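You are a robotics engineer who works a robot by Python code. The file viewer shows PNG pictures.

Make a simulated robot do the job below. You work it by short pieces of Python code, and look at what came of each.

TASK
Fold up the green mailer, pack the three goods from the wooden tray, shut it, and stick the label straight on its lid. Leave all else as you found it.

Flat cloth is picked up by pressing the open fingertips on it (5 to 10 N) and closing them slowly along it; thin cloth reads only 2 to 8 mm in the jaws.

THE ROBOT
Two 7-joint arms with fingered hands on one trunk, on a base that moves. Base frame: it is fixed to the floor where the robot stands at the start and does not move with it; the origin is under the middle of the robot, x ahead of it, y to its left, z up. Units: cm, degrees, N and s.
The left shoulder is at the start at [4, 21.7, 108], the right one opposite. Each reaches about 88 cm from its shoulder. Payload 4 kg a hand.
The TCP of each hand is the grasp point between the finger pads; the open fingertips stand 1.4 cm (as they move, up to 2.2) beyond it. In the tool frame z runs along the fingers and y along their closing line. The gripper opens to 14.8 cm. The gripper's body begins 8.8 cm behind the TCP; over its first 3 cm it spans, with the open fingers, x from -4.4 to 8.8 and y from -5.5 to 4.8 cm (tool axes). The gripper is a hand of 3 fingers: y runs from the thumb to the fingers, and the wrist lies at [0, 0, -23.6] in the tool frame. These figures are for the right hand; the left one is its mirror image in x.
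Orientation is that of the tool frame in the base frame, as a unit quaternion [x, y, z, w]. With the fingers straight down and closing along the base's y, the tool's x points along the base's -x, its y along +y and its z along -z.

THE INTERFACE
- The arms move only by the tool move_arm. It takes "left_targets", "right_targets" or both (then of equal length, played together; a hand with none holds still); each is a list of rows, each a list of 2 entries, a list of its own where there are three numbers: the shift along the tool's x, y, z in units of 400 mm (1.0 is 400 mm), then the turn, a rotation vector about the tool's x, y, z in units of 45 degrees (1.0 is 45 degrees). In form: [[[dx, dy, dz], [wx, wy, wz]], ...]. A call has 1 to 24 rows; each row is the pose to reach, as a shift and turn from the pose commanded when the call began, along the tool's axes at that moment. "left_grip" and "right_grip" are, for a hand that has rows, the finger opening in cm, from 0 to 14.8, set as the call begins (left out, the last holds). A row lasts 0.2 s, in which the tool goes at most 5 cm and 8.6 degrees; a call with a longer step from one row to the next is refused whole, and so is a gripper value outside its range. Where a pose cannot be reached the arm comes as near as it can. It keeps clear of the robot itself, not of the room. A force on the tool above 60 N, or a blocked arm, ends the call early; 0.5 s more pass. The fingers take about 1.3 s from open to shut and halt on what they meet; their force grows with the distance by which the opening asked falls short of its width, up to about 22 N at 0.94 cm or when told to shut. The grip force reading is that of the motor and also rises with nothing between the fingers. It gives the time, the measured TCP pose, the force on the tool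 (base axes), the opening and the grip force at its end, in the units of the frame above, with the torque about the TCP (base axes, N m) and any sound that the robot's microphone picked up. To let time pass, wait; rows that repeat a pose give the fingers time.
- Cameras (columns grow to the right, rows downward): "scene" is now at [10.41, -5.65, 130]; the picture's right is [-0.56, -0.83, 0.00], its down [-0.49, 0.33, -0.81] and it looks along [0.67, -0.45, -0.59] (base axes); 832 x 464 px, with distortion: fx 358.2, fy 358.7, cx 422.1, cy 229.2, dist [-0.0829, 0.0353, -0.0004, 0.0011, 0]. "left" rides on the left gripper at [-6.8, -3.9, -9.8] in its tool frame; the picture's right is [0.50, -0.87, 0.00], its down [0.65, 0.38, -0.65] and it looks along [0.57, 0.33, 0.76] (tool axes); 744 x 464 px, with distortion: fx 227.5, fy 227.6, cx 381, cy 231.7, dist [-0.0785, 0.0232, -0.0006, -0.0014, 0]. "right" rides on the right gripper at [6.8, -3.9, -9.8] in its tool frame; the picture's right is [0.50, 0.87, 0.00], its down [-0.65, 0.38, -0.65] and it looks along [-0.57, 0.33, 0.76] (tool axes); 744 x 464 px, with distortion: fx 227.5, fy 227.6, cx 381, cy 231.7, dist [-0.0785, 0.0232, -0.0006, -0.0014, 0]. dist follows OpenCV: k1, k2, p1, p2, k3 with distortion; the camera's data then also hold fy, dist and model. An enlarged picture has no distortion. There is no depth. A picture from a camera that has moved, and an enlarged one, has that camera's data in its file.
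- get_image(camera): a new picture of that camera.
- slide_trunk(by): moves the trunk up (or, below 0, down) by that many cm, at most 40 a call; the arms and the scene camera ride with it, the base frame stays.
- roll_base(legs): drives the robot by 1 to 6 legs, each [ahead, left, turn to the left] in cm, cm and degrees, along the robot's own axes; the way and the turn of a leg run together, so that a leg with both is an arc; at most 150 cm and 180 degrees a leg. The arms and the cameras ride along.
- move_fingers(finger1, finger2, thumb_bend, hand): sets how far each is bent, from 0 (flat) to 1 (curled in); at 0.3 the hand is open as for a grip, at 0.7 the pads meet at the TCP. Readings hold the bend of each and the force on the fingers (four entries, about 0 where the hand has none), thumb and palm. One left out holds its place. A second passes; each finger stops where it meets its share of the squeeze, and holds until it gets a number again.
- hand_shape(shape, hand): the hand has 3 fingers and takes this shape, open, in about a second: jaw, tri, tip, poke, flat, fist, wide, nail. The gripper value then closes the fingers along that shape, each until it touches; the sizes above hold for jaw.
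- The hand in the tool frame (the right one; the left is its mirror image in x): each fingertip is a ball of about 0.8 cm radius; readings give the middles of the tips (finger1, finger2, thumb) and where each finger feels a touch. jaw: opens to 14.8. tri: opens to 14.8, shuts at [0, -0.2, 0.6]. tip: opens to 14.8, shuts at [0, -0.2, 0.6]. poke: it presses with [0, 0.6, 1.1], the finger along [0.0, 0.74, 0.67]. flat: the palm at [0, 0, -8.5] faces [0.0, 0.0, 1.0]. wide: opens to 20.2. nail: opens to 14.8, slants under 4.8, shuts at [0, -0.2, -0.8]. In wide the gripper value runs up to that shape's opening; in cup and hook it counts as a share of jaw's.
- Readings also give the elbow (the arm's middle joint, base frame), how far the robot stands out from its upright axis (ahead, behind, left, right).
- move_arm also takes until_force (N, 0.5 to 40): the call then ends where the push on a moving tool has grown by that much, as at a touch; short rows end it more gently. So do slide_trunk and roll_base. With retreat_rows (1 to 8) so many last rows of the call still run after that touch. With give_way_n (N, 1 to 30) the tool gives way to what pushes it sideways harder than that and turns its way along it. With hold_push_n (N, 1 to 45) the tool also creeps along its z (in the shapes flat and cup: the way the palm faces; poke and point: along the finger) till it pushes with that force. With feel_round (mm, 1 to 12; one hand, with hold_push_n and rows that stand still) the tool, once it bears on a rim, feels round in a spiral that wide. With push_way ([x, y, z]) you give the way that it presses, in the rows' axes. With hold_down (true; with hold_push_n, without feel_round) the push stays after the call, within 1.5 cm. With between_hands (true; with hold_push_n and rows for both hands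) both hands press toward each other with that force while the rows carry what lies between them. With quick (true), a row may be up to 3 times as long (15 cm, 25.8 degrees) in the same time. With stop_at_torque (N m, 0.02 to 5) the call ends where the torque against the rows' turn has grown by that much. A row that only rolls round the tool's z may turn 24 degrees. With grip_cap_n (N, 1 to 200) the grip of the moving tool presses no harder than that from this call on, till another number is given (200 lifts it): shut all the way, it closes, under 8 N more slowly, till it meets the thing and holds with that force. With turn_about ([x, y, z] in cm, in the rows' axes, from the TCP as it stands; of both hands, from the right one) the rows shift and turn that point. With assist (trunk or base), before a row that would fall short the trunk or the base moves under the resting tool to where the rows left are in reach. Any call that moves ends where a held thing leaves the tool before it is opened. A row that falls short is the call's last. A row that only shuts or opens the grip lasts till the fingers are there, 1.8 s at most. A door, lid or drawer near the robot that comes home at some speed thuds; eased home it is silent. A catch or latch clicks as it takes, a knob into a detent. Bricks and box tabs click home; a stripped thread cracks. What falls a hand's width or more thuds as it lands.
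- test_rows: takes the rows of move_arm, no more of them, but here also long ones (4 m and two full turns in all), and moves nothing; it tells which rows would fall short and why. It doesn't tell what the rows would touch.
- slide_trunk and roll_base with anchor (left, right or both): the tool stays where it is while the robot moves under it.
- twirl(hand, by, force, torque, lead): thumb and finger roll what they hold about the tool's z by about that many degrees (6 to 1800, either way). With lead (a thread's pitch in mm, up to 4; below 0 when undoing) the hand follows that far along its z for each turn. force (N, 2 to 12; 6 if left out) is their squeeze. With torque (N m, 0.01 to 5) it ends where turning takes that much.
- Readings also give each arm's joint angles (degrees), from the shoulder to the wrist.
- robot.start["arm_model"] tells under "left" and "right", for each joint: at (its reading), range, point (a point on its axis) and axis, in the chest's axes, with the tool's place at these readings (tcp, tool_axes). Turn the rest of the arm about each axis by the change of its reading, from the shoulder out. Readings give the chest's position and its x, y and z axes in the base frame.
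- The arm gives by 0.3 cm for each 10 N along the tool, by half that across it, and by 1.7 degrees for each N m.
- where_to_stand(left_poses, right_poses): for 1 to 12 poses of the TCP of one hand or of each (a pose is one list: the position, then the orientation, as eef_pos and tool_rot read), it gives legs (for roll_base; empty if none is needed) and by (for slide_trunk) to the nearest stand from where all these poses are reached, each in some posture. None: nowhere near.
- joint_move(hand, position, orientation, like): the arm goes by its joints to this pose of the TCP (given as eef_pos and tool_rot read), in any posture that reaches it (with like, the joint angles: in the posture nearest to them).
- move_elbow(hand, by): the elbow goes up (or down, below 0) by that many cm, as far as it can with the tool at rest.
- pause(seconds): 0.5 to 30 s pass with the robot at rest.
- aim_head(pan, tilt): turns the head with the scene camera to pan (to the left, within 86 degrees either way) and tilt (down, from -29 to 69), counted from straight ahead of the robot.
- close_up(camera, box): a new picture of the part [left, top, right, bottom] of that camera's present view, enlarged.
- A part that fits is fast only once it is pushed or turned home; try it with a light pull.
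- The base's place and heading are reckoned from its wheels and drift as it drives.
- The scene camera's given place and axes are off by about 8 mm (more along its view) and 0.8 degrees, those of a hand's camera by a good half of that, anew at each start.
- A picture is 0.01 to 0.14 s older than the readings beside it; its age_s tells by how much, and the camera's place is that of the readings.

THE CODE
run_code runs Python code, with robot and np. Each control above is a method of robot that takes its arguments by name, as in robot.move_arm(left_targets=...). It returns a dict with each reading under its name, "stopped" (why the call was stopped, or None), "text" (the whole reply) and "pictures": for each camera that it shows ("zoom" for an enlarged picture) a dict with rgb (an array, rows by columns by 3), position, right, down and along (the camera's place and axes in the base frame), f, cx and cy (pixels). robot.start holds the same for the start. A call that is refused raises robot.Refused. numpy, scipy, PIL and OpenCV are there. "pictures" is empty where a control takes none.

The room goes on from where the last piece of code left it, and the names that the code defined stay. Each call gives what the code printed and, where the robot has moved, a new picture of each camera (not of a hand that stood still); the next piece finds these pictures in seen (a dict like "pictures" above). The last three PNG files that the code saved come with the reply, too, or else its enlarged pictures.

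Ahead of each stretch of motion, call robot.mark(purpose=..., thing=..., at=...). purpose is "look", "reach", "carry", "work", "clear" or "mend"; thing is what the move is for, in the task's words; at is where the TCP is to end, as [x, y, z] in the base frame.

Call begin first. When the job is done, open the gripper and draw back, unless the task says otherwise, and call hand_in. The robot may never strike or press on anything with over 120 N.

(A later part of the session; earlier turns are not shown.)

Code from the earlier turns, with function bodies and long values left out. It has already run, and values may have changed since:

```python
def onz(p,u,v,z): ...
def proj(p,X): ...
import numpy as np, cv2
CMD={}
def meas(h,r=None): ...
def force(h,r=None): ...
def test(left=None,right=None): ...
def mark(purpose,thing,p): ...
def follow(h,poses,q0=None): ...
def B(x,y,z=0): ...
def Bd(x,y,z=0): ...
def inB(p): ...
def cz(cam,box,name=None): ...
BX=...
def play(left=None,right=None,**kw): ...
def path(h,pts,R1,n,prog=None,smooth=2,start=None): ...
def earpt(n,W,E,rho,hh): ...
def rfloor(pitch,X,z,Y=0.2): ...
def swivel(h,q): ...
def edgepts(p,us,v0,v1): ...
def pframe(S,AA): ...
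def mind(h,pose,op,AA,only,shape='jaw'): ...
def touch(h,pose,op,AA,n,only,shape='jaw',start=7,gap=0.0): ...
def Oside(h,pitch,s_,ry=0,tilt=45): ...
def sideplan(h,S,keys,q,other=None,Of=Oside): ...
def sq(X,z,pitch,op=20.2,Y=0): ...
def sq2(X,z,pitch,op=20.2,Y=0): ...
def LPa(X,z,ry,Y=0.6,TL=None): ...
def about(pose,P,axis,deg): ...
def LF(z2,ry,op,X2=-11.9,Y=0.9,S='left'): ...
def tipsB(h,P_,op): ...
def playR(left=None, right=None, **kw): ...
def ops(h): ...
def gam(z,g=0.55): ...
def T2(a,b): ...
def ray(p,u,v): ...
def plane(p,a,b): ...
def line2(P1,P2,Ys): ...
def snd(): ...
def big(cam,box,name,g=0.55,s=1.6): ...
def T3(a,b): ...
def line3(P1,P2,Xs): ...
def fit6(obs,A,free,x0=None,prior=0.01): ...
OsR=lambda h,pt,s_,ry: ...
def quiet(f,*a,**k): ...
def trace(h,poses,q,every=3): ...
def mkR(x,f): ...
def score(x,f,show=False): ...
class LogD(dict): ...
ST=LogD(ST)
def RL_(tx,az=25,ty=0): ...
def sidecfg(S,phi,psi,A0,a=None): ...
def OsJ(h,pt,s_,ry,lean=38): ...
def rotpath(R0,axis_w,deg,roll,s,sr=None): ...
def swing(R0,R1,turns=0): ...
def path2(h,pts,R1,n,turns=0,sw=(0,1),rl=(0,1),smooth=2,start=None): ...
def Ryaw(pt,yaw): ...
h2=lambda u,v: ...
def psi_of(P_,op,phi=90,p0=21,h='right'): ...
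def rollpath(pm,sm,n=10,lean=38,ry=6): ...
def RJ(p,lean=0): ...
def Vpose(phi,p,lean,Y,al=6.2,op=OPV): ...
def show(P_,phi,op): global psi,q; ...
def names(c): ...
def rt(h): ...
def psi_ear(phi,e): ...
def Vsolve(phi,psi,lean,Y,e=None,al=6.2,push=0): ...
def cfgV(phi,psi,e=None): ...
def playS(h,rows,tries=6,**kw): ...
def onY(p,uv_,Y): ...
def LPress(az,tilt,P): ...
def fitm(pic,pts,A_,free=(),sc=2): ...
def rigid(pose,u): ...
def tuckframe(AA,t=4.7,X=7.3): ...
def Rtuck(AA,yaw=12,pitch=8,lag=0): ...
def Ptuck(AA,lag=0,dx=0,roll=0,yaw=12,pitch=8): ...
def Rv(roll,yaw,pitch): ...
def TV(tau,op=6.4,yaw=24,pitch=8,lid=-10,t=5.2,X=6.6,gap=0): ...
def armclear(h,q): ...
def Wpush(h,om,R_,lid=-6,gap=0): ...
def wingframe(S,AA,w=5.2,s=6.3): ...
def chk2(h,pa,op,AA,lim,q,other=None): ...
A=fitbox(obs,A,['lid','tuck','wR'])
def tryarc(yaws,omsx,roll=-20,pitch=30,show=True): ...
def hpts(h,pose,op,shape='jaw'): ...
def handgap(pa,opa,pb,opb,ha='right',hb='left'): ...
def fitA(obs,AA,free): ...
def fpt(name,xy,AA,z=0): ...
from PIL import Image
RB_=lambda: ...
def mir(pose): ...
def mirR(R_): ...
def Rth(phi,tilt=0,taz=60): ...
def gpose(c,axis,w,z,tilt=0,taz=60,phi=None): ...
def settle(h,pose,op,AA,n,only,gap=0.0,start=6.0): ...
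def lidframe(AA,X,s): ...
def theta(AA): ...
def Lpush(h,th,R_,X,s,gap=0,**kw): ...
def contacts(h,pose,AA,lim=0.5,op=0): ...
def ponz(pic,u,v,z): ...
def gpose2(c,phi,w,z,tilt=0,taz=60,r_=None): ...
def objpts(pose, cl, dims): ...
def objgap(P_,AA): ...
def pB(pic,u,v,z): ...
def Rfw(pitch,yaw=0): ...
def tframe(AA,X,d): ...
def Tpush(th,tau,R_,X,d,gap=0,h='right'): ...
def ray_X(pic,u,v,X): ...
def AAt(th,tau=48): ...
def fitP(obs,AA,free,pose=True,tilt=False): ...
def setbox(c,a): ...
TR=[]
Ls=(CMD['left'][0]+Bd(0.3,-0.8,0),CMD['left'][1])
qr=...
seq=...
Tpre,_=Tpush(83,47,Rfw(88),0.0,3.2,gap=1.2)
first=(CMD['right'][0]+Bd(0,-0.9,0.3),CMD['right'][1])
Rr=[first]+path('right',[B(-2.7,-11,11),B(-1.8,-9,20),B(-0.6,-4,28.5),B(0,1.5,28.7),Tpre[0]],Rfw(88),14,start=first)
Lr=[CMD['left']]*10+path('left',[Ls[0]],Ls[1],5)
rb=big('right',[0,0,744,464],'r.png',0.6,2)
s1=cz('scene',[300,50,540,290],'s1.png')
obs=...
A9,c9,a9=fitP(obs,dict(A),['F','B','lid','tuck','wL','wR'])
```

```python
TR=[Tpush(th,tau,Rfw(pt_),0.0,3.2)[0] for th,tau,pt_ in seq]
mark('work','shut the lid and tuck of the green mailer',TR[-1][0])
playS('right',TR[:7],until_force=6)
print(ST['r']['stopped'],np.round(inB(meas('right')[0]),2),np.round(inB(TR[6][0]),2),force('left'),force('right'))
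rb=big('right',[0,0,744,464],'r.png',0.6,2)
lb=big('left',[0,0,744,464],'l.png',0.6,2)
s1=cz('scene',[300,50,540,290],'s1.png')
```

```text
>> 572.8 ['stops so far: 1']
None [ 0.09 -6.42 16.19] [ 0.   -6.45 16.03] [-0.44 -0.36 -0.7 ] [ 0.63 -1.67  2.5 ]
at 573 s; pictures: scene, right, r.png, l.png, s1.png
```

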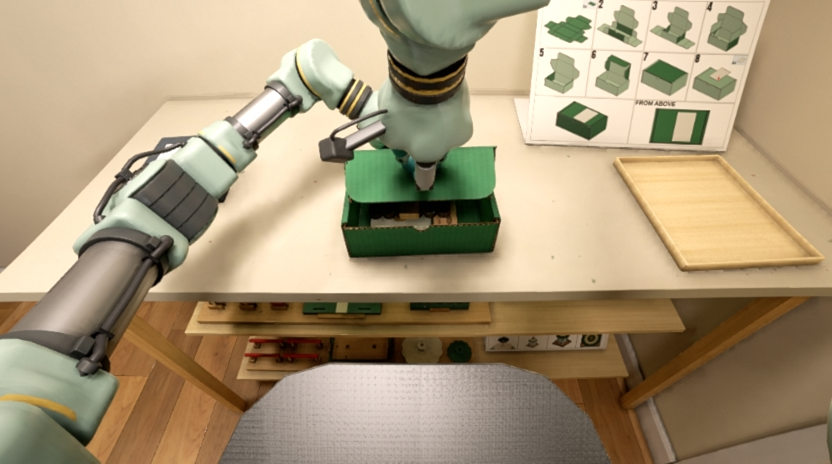

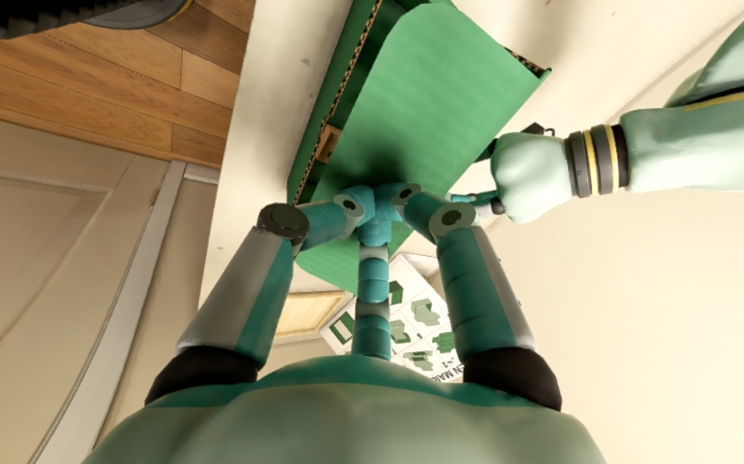

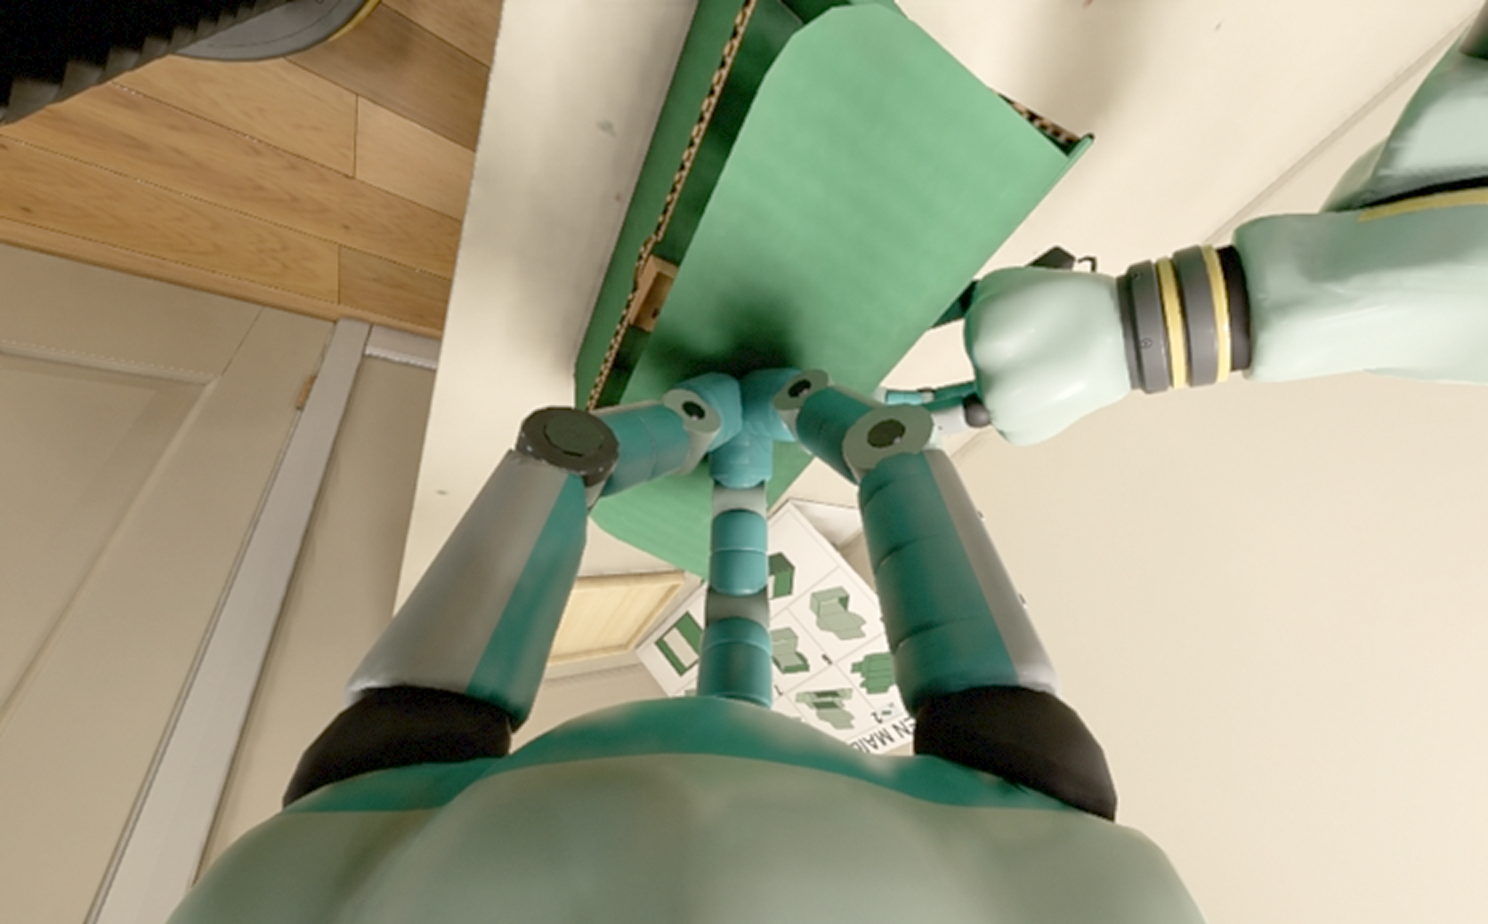

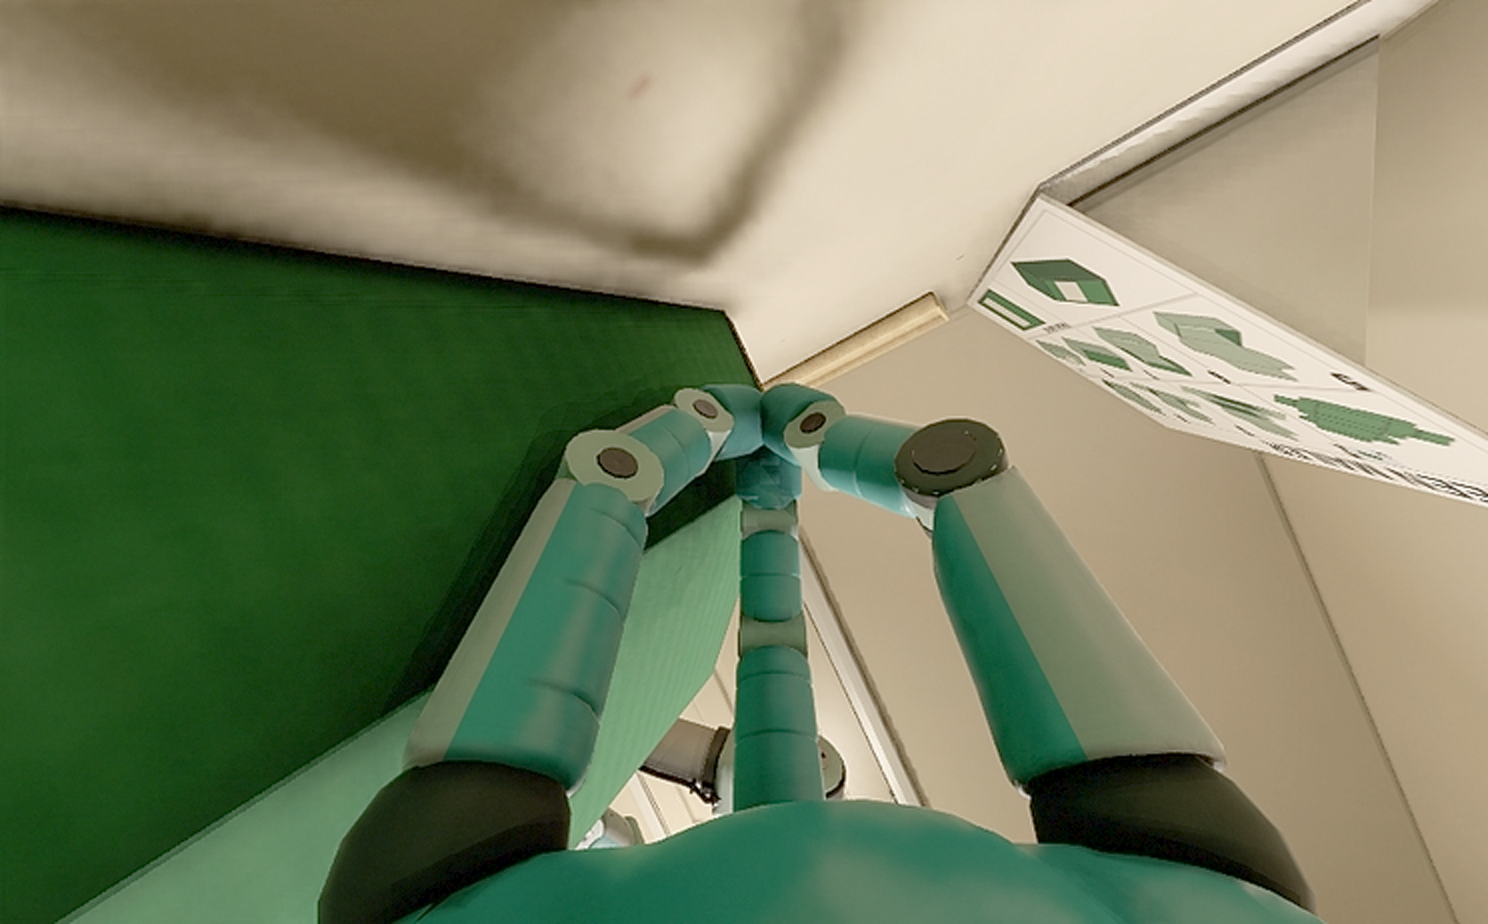

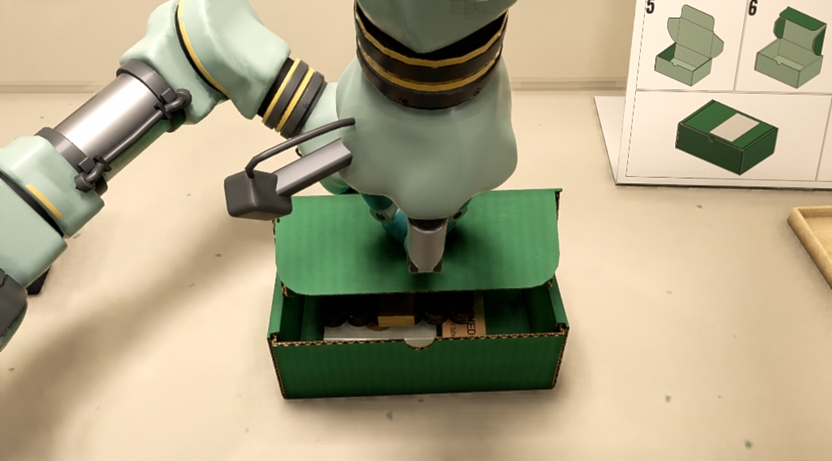

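```python
obs=[(s1,'pt',(-10.75,-6.75,-0.3),(283,399)),(s1,'pt',(10.75,-6.75,-0.3),(553,388)),(s1,'F',(10.6,-14.02),(566,330)),(s1,'F',(-10.6,-14.02),(272,343)),
 (s1,'lid',(9.72,27.1),(562,189)),(s1,'tuck',(7,33.8),(527,286)),(s1,'tuck',(-7,33.8),(312,294)),(s1,'tuck',(9.25,31.5),(559,256)),(s1,'tuck',(-9.25,31.5),(277,262)),
 (rb,'lid',(-9.72,27.1),h2(1093,136)),(rb,'tuck',(-7,33.8),h2(790,38)),(rb,'tuck',(-9.25,31.5),h2(895,8)),(rb,'F',(0,-13.0),h2(645,258)),(rb,'tuck',(7,33.8),h2(590,515))]
A9,c9,a9=fitP(obs,dict(A,B=89,lid=45,tuck=70),['F','B','lid','tuck']); print(theta(A9))
setbox(c9,a9)
print('crease',np.round(inB(fpt('lid',(0,27.1),A9)),2),'tip',np.round(inB(fpt('tuck',(0,33.8),A9)),2),'F top',np.round(inB(fpt('F',(3,-14.02),A9)),2))
p,e,n=tframe(A9,0,0)
print('tips d,n',[np.round([(B(*t)-p)@e,(B(*t)-p)@n],2).tolist() for t in rt('right')])
print(contacts('left',meas('left'),A9,1.5))
```

```text
c [ 0.29 41.67 85.3 ] a 3.3 {'F': 83.4, 'B': 96.1, 'lid': 37.9, 'tuck': 68.4} res cm [0.35 0.23 0.22 0.21 0.27 0.3  0.14 0.42 0.19 0.18 0.64 0.53 0.39 0.63]
46.00000000000011
crease [-0.   -3.22 16.47] tip [ 0.   -9.26 13.89] F top [ 3.   -7.4   7.15]
tips d,n [[2.77, 0.51], [2.78, 0.37], [3.68, 0.4]]
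{'f1>B': (1.01, 'mid'), 'f2>B': (1.31, 'dist'), 'f2>lid': (1.31, 'dist')}
at 573 s; pictures: none, as the robot has not moved
```

```python
A.update(F=83.5,B=96)
cur,_=Tpush(46,68.4,Rfw(68),0.0,2.8); dlt=CMD['right'][0]-cur[0]; print('model offset',np.round(RB_().T@dlt,2))
A.update(B=93.5)
seq2=[(43,74,65),(40.5,81,62),(38,89,58),(36.5,97,55),(35.5,104,52)]
T2=[Tpush(th,tau,Rfw(pt_),0.0,2.85)[0] for th,tau,pt_ in seq2]
T2=[(p+dlt,R_) for p,R_ in T2]
for p in T2: print(np.round(inB(p[0]),2))
Ls2=(CMD['left'][0]+Bd(0,-0.65,0),CMD['left'][1])
print(contacts('left',Ls2,AAt(40,80),1.0))
play(left=[Ls2]*5,right=T2,until_force=9)
print(ST['r']['stopped'],np.round(inB(meas('right')[0]),2),force('left'),force('right'))
rb=big('right',[0,0,744,464],'r.png',0.6,2)
s1=cz('scene',[300,50,540,290],'s1.png')
```

```text
model offset [ 0.05  0.11 -0.75]
[ 0.05 -6.7  15.08]
[ 0.05 -6.94 14.15]
[ 0.05 -7.07 13.18]
[ 0.05 -6.99 12.48]
[ 0.05 -6.84 11.97]
{'f1>B': (0.27, 'mid'), 'f2>B': (0.39, 'dist'), 'f1>lid': (0.93, 'prox'), 'f2>lid': (0.39, 'dist')}
   >> 575.0 ['stops so far: 1']
None [ 0.12 -7.04 11.87] [-1.21  2.84  0.  ] [ 0.73 -4.5   3.1 ]
at 575 s; pictures: scene, right, left, r.png, s1.png
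```

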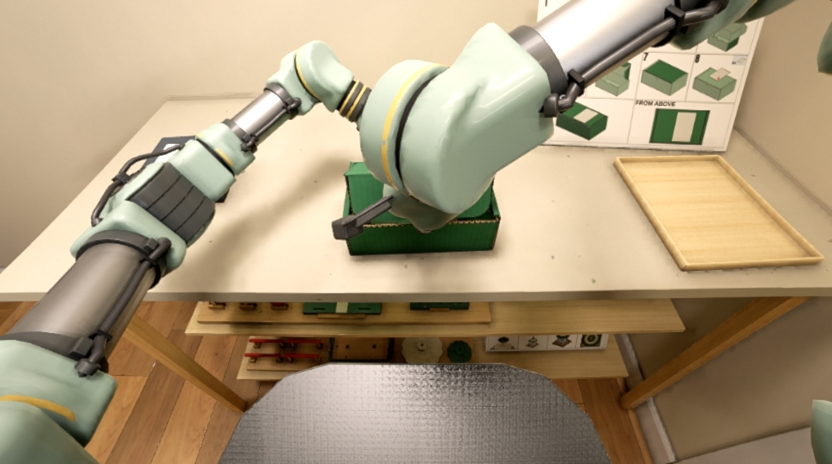

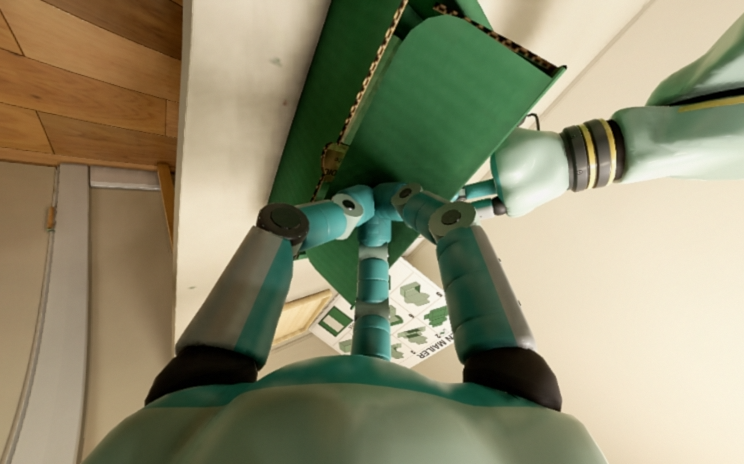

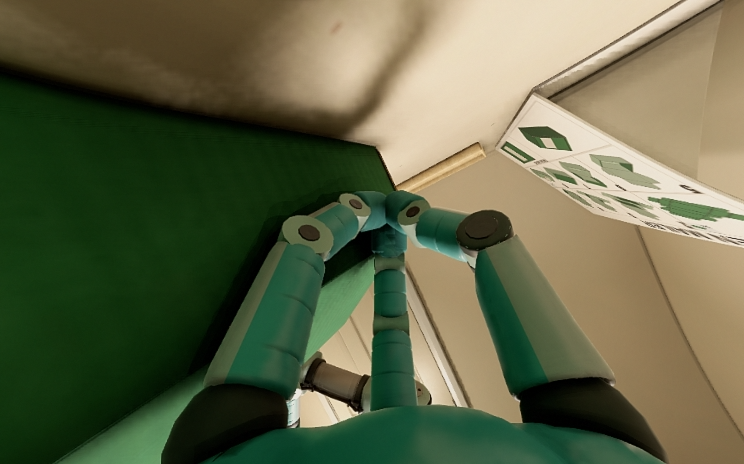

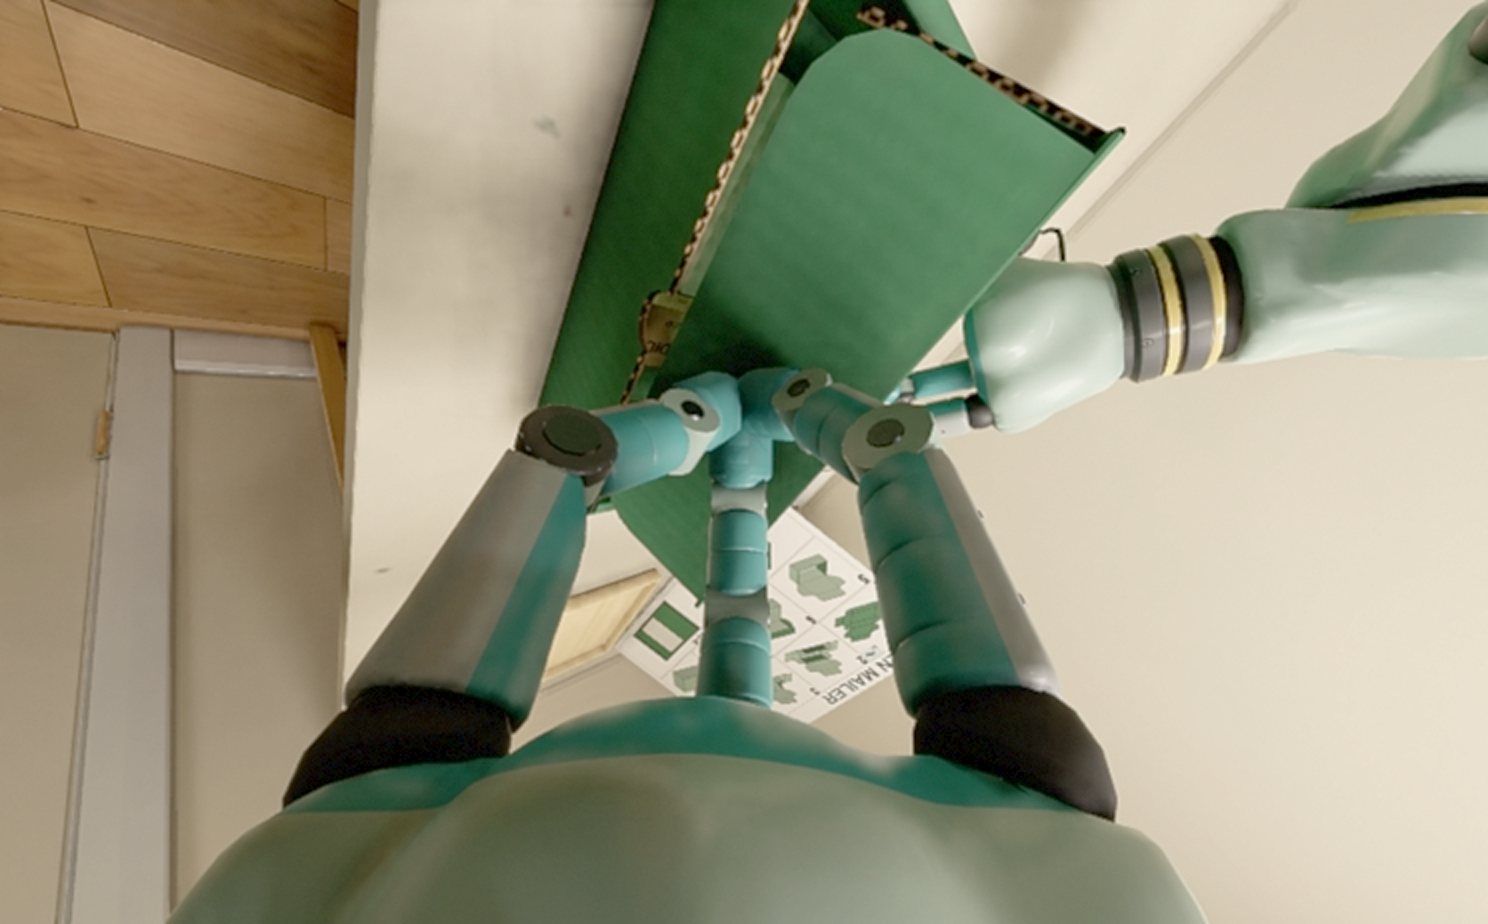

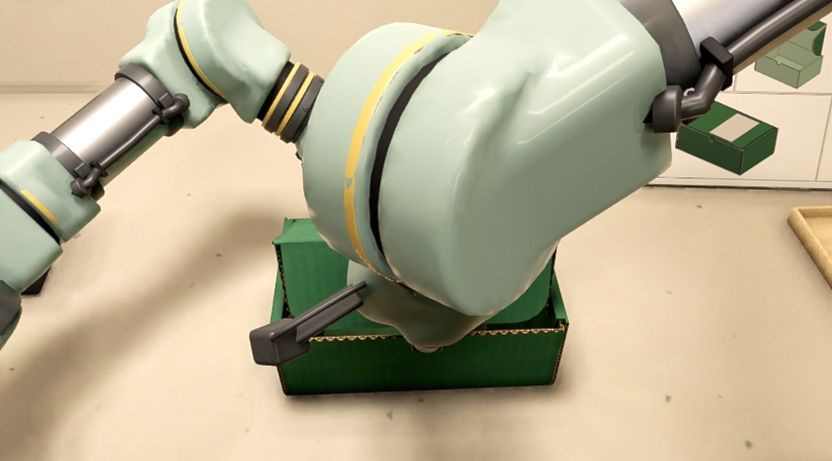

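```python
z1=cz('scene',[455,195,510,235],'z1.png')
im=np.asarray(Image.open('z1.png').convert('RGB'))/255.; Image.fromarray((im**0.6*255).astype('uint8')).save('z1.png')
obs=[(s1,'pt',(-10.75,-6.75,-0.3),(286,395)),(s1,'pt',(10.75,-6.75,-0.3),(555,385)),(s1,'F',(10.6,-14.02),(567,326)),
 (s1,'lid',(-9.72,27.1),(274,240)),(s1,'tuck',(7,33.8),(522,322)),(s1,'tuck',(9.25,31.5),(549,296)),
 (rb,'lid',(-9.72,27.1),h2(1124,130)),(rb,'tuck',(-7,33.8),h2(797,85)),(rb,'tuck',(-9.25,31.5),h2(922,40)),(rb,'F',(0,-13.0),h2(642,325)),(rb,'tuck',(7,33.8),h2(615,508)),(rb,'lid',(9.72,27.1),h2(697,604)),(rb,'wL',(-16.15,24.2),h2(862,15))]
A9,c9,a9=fitP(obs,dict(A,lid=50,tuck=100),['F','B','lid','tuck']); print(theta(A9))
def lineYZ(rays):
    # rays: (pic,u,v) on one line along X -> (Y,z)
    M=[];b=[]
    for pic,u,v in rays:
        a_0=inB(np.asarray(onz(pic,u,v,100.0)))[1:]; b_0=inB(np.asarray(onz(pic,u,v,90.0)))[1:]
        d=(b_0-a_0)/np.linalg.norm(b_0-a_0); n=np.array([-d[1],d[0]]); M.append(n); b.append(n@a_0)
    return np.round(np.linalg.lstsq(np.array(M),np.array(b),rcond=None)[0],2)
print('tip',lineYZ([(s1,510,323),(s1,335,330),(rb,*h2(780,118)),(rb,*h2(700,285))]))
print('wall',lineYZ([(s1,510,331),(s1,335,338),(rb,*h2(752,110)),(rb,*h2(682,272))]))
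print('crease',lineYZ([(s1,275,240),(rb,*h2(1124,130))]), rt('right'))
```

```text
c [ 0.38 41.99 85.3 ] a 3.8 {'F': 82.1, 'B': 92.6, 'lid': 55.0, 'tuck': 88.0} res cm [0.39 0.32 0.31 0.26 0.28 0.43 0.29 0.43 0.26 0.61 0.77 0.55 0.21]
32.40000000000014
tip [-13.1   14.53]
wall [-10.94  11.47]
crease [-2.96 13.17] [[-0.47, -6.38, 11.58], [0.57, -6.37, 11.58], [0.06, -6.93, 11.09]]
at 575 s; pictures: z1.png
```

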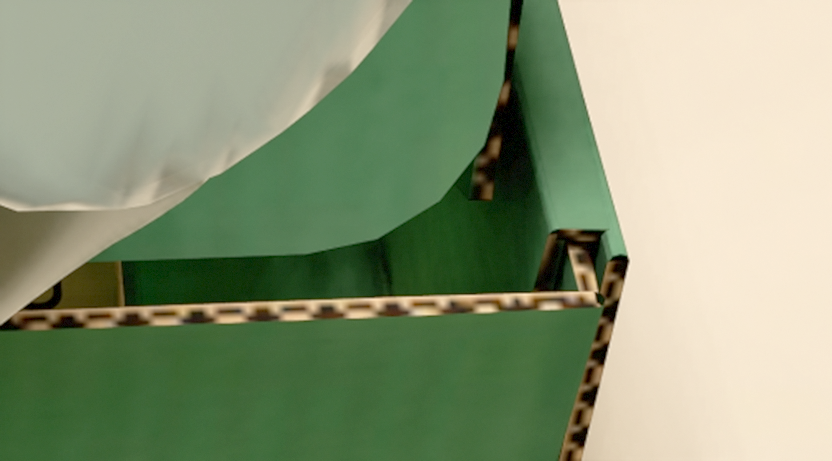

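```python
z2=cz('right',[280,235,370,310],'z2.png')
im=np.asarray(Image.open('z2.png').convert('RGB'))/255.; Image.fromarray((im**0.6*255).astype('uint8')).save('z2.png')
```

```text
at 575 s; pictures: z2.png
```

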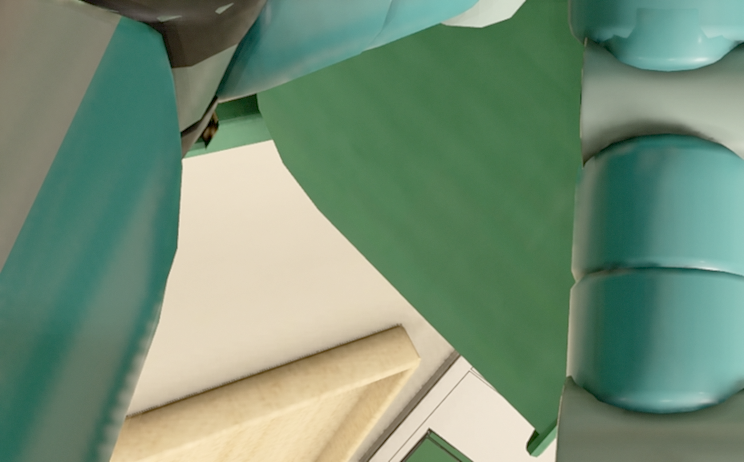

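```python
setbox(c9,a9); a_=BX['a']
for dx in (-0.3,0,0.3):
    pts=[ray_X(z2,u,v,X+dx) for u,v,X in [(533,428,9.25),(320,211,9.25),(283,164,8.9),(258,105,7.9)]]
    d=pts[1]-pts[0]
    print(dx,[p[1:].tolist() for p in pts],'dir',round(np.degrees(np.arctan2(d[2],-d[1])),1),'len',round(np.linalg.norm(d),2),'wall',[ray_X(z2,u,v,X+dx)[1:].tolist() for u,v,X in [(205,145,10.3),(274,139,11.05)]])
print(rt('right'))
print('wall top via hand cam at z 7.1',[pB(rb,u,v,7.1).tolist() for u,v in [(752,110),(682,272),(632,385)]])
print('tip ray', [[ (z,pB(rb,u,v,z)[1]) for z in (7.5,8,8.5,9)] for u,v in [(780,118),(700,285)]])
```

```text
-0.3 [[-5.45, 13.66], [-6.77, 9.64], [-7.15, 8.97], [-7.67, 8.59]] dir -71.8 len 4.23 wall [[-7.3, 7.55], [-5.8, 7.24]]
0 [[-5.24, 13.58], [-6.59, 9.49], [-6.97, 8.8], [-7.49, 8.39]] dir -71.7 len 4.31 wall [[-7.14, 7.36], [-5.62, 7.06]]
0.3 [[-5.03, 13.5], [-6.4, 9.33], [-6.79, 8.63], [-7.31, 8.2]] dir -71.8 len 4.39 wall [[-6.98, 7.18], [-5.44, 6.87]]
[[-0.63, -6.69, 11.58], [0.41, -6.69, 11.58], [-0.11, -7.25, 11.09]]
wall top via hand cam at z 7.1 [[-6.53, -7.72, 7.1], [-2.08, -7.74, 7.1], [2.51, -7.81, 7.1]]
tip ray [[(7.5, np.float64(-7.14)), (8, np.float64(-7.58)), (8.5, np.float64(-8.03)), (9, np.float64(-8.47))], [(7.5, np.float64(-7.23)), (8, np.float64(-7.67)), (8.5, np.float64(-8.1)), (9, np.float64(-8.54))]]
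at 575 s; pictures: none, as the robot has not moved
```

```python
def fc(th,tipY,H=(6.2,7.3),L=13.05,d=2.35,T=6.35):
    t=np.radians(th); c=np.array(H)+L*np.array([-np.cos(t),np.sin(t)])
    ps=np.arccos((c[0]-tipY)/T)
    return c+d*np.array([-np.cos(ps),-np.sin(ps)])+0.75*np.array([-np.sin(ps),np.cos(ps)])
f0=np.array([-6.69,11.58]); print(np.round(fc(28.8,-7.23),2))
base_=CMD['right']
def Tr(th,tipY):
    d=fc(th,tipY)-f0; return (base_[0]+Bd(0,d[0],d[1]),base_[1])
rows=[Tr(28,-6.85),Tr(25.5,-6.7),Tr(22,-6.8)]
playS('right',rows,until_force=4)
print(ST['r']['stopped'],rt('right'),force('left'),force('right'))
rb=big('right',[0,0,744,464],'r.png',0.6,2)
z1=cz('scene',[455,195,510,235],'z1.png')
im=np.asarray(Image.open('z1.png').convert('RGB'))/255.; Image.fromarray((im**0.6*255).astype('uint8')).save('z1.png')
```

```text
[-6.69 11.59]
   >> 576.3 ['stops so far: 1']
None [[-0.7, -6.97, 10.03], [0.34, -6.97, 10.03], [-0.18, -7.53, 9.54]] [-0.14  2.53  0.4 ] [ 1.14 -4.44  1.9 ]
at 576 s; pictures: scene, right, r.png, z1.png
```

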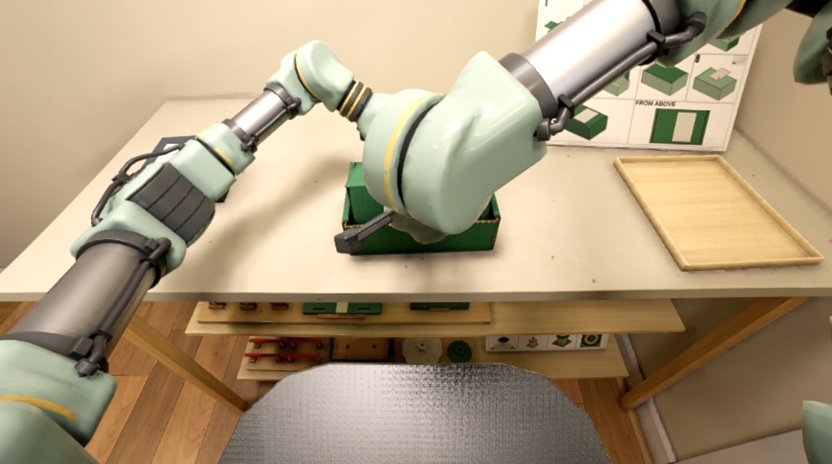

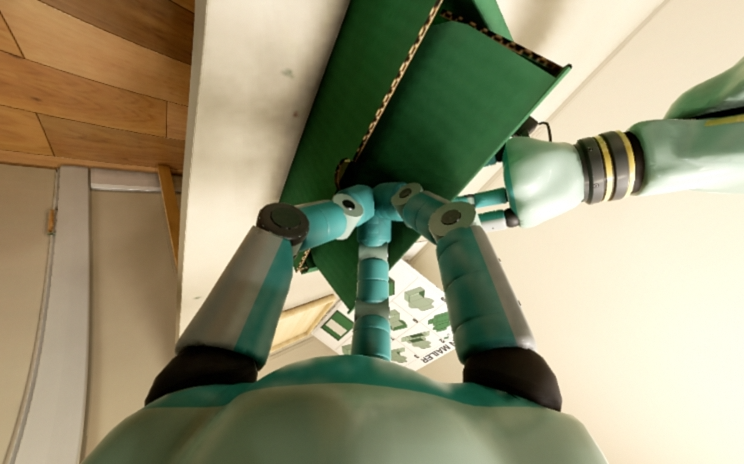

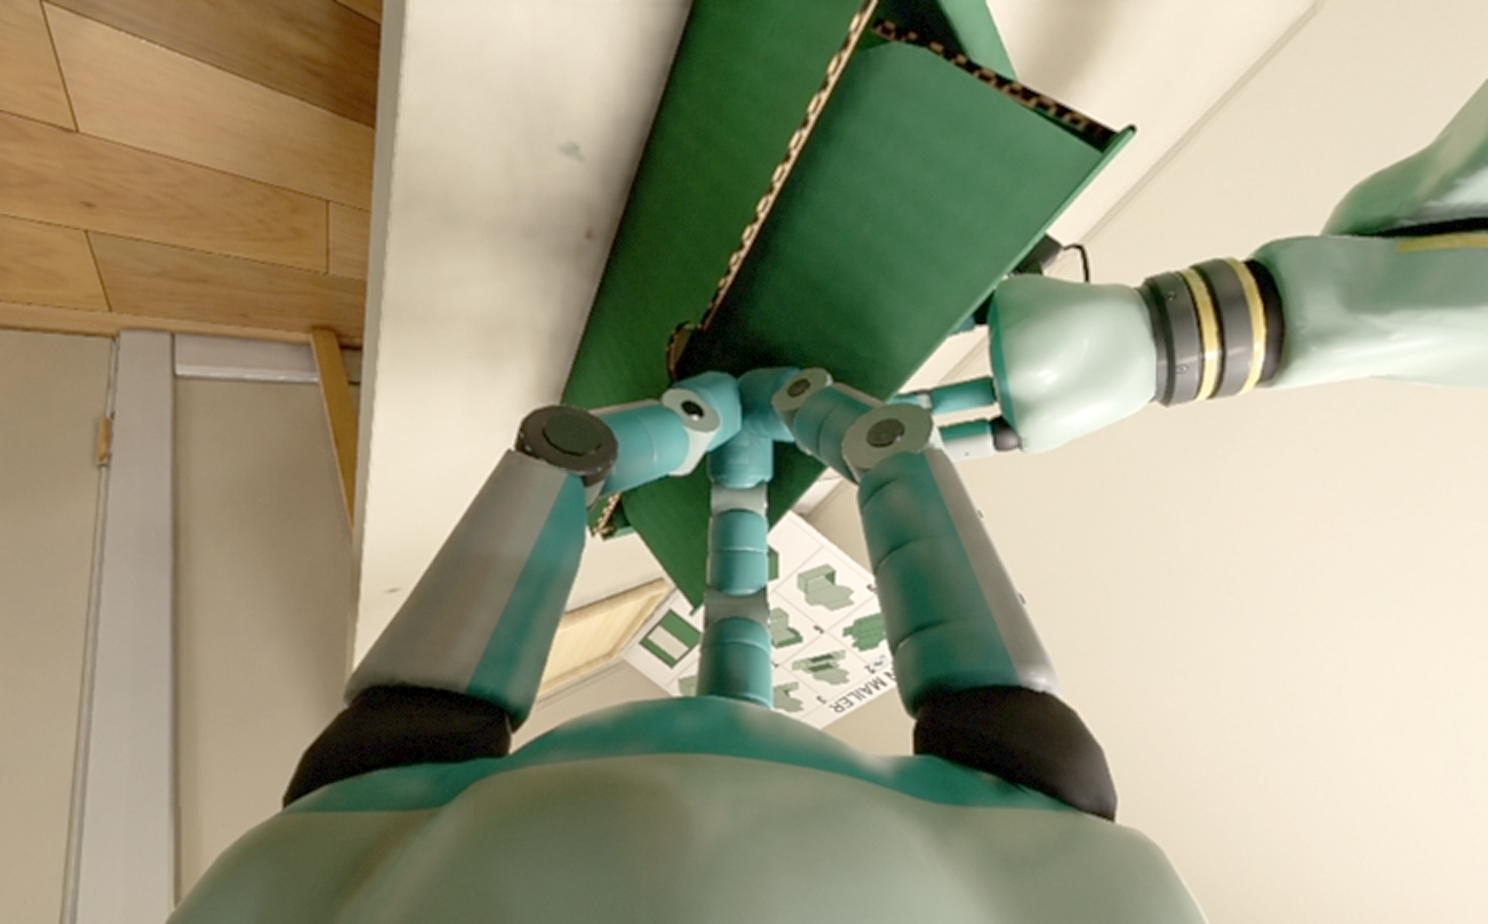

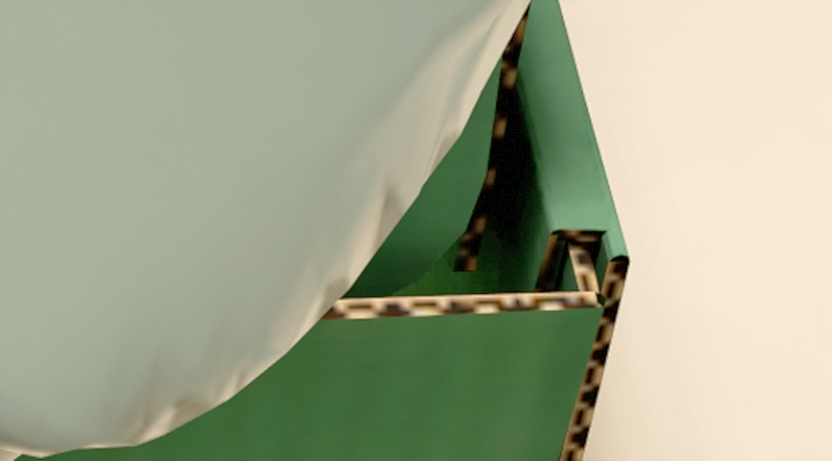

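```python
playS('right',[Tr(18.5,-6.9),Tr(15,-7.1)],until_force=4)
print(ST['r']['stopped'],rt('right'),force('left'),force('right'))
rb=big('right',[0,0,744,464],'r.png',0.6,2)
A.update(B=93.5,F=82.5)
AA=AAt(15,98)
Lt=[]
RpL=mirR(Rv(0,-5,52))
for th in (15,0):
    pose,AA=Lpush('left',th,RpL,-1.0,9.5,tuck=95); Lt.append(pose)
    print(th,np.round(inB(pose[0]),2),contacts('left',pose,AA,0.8),handgap(meas('right'),0,pose,0))
pre,_=Lpush('left',15,RpL,-1.0,9.5,gap=1.3,tuck=95)
Lr=path('left',[CMD['left'][0]+Bd(-0.3,1.2,2),B(1.5,9,12),B(-0.5,2,13.5),pre[0]],RpL,12)
ql=ST['r']['left_joint angles']
for a in Lr:
    ql,e1=follow('left',[a],ql); print(np.round(inB(a[0]),1),round(float(e1),1),contacts('left',a,AAt(15,98),1.0),handgap(meas('right'),0,a,0)[0])
```

```text
>> 577.4 ['stops so far: 1']
None [[-0.69, -7.3, 8.59], [0.35, -7.3, 8.59], [-0.18, -7.86, 8.1]] [-0.41  2.76 -1.1 ] [-0.09 -1.8   1.9 ]
15 [-1.37 -2.52 11.58] {'f1>lid': (0.01, 'tip'), 'f3>lid': (0.72, 'tip')} (2.7, 'f1dist', 'f1dist')
0 [-1.37 -3.22  9.09] {'f1>lid': (0.01, 'tip'), 'f3>lid': (0.43, 'tip')} (1.8, 'f1dist', 'f2dist')
[3.8 8.9 6.6] 0.0 {'f1>B': (0.51, 'mid'), 'f2>B': (0.89, 'dist'), 'f1>lid': (0.78, 'prox'), 'f2>lid': (0.89, 'dist')} 12.9
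[3.4 9.3 7.9] 0.0 {'f1>B': (0.89, 'mid'), 'f1>lid': (0.89, 'mid')} 13.4
[2.8 9.3 9.4] 0.0 {} 13.8
[ 2.1  8.9 10.8] 0.0 {} 13.5
[ 1.4  8.  11.8] 0.0 {} 12.7
[ 0.9  6.7 12.4] 0.0 {} 11.6
[ 0.4  5.1 12.8] 0.0 {} 10.0
[-0.1  3.4 13.1] 0.0 {} 8.5
[-0.5  1.7 13.3] 0.0 {} 6.9
[-0.9  0.1 13.2] 0.0 {} 5.4
[-1.2 -1.2 13. ] 0.0 {} 4.2
[-1.4 -2.2 12.8] 0.0 {} 3.2
at 577 s; pictures: scene, right, r.png
```

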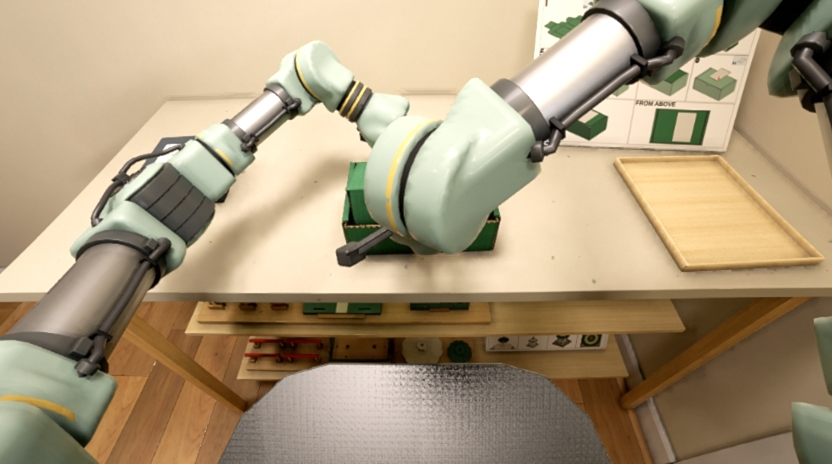

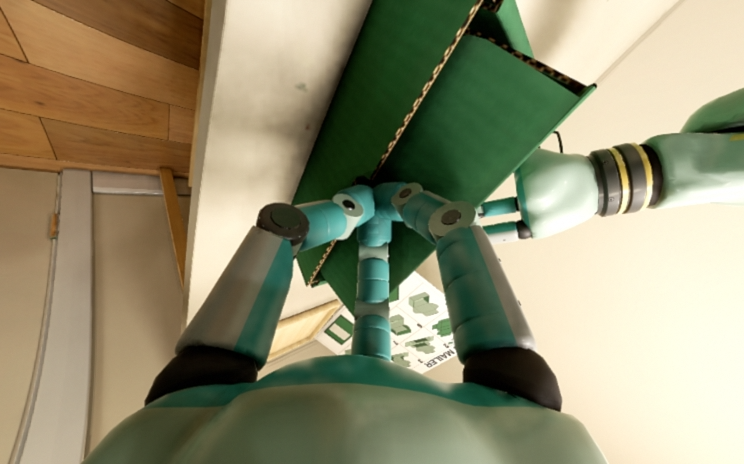

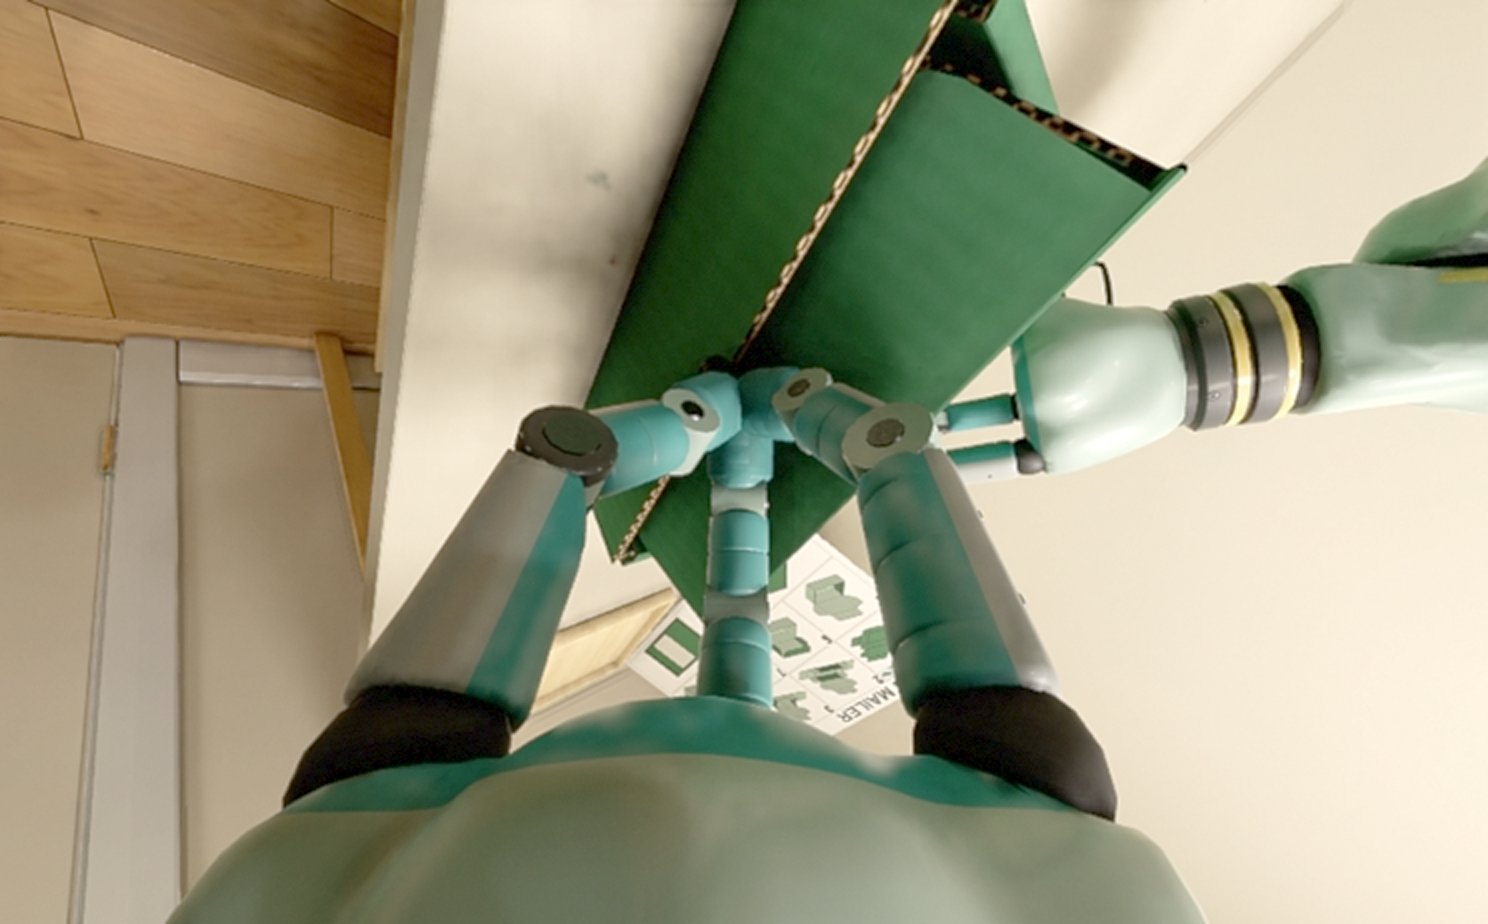

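```python
pre,_=Lpush('left',16,RpL,-1.8,9.6,gap=1.2,tuck=95)
Lr=path('left',[CMD['left'][0]+Bd(-0.3,1.3,2),B(1.5,9,12),B(-1.0,2,13.8),pre[0]],RpL,11)
mark('reach','lid of the green mailer',pre[0])
play(left=Lr)
print(ST['r']['stopped'],np.round(inB(meas('left')[0]),2),rt('right'),force('left'),force('right'))
rb=big('right',[0,0,744,464],'r.png',0.6,2)
```

```text
>> 580.9 ['stops so far: 1']
None [-1.98 -2.45 13.01] [[-0.67, -7.21, 8.41], [0.4, -7.15, 8.5], [-0.15, -7.77, 7.92]] [-0.81  0.89  1.7 ] [-0.34 -0.37  0.3 ]
at 581 s; pictures: scene, left, r.png
```

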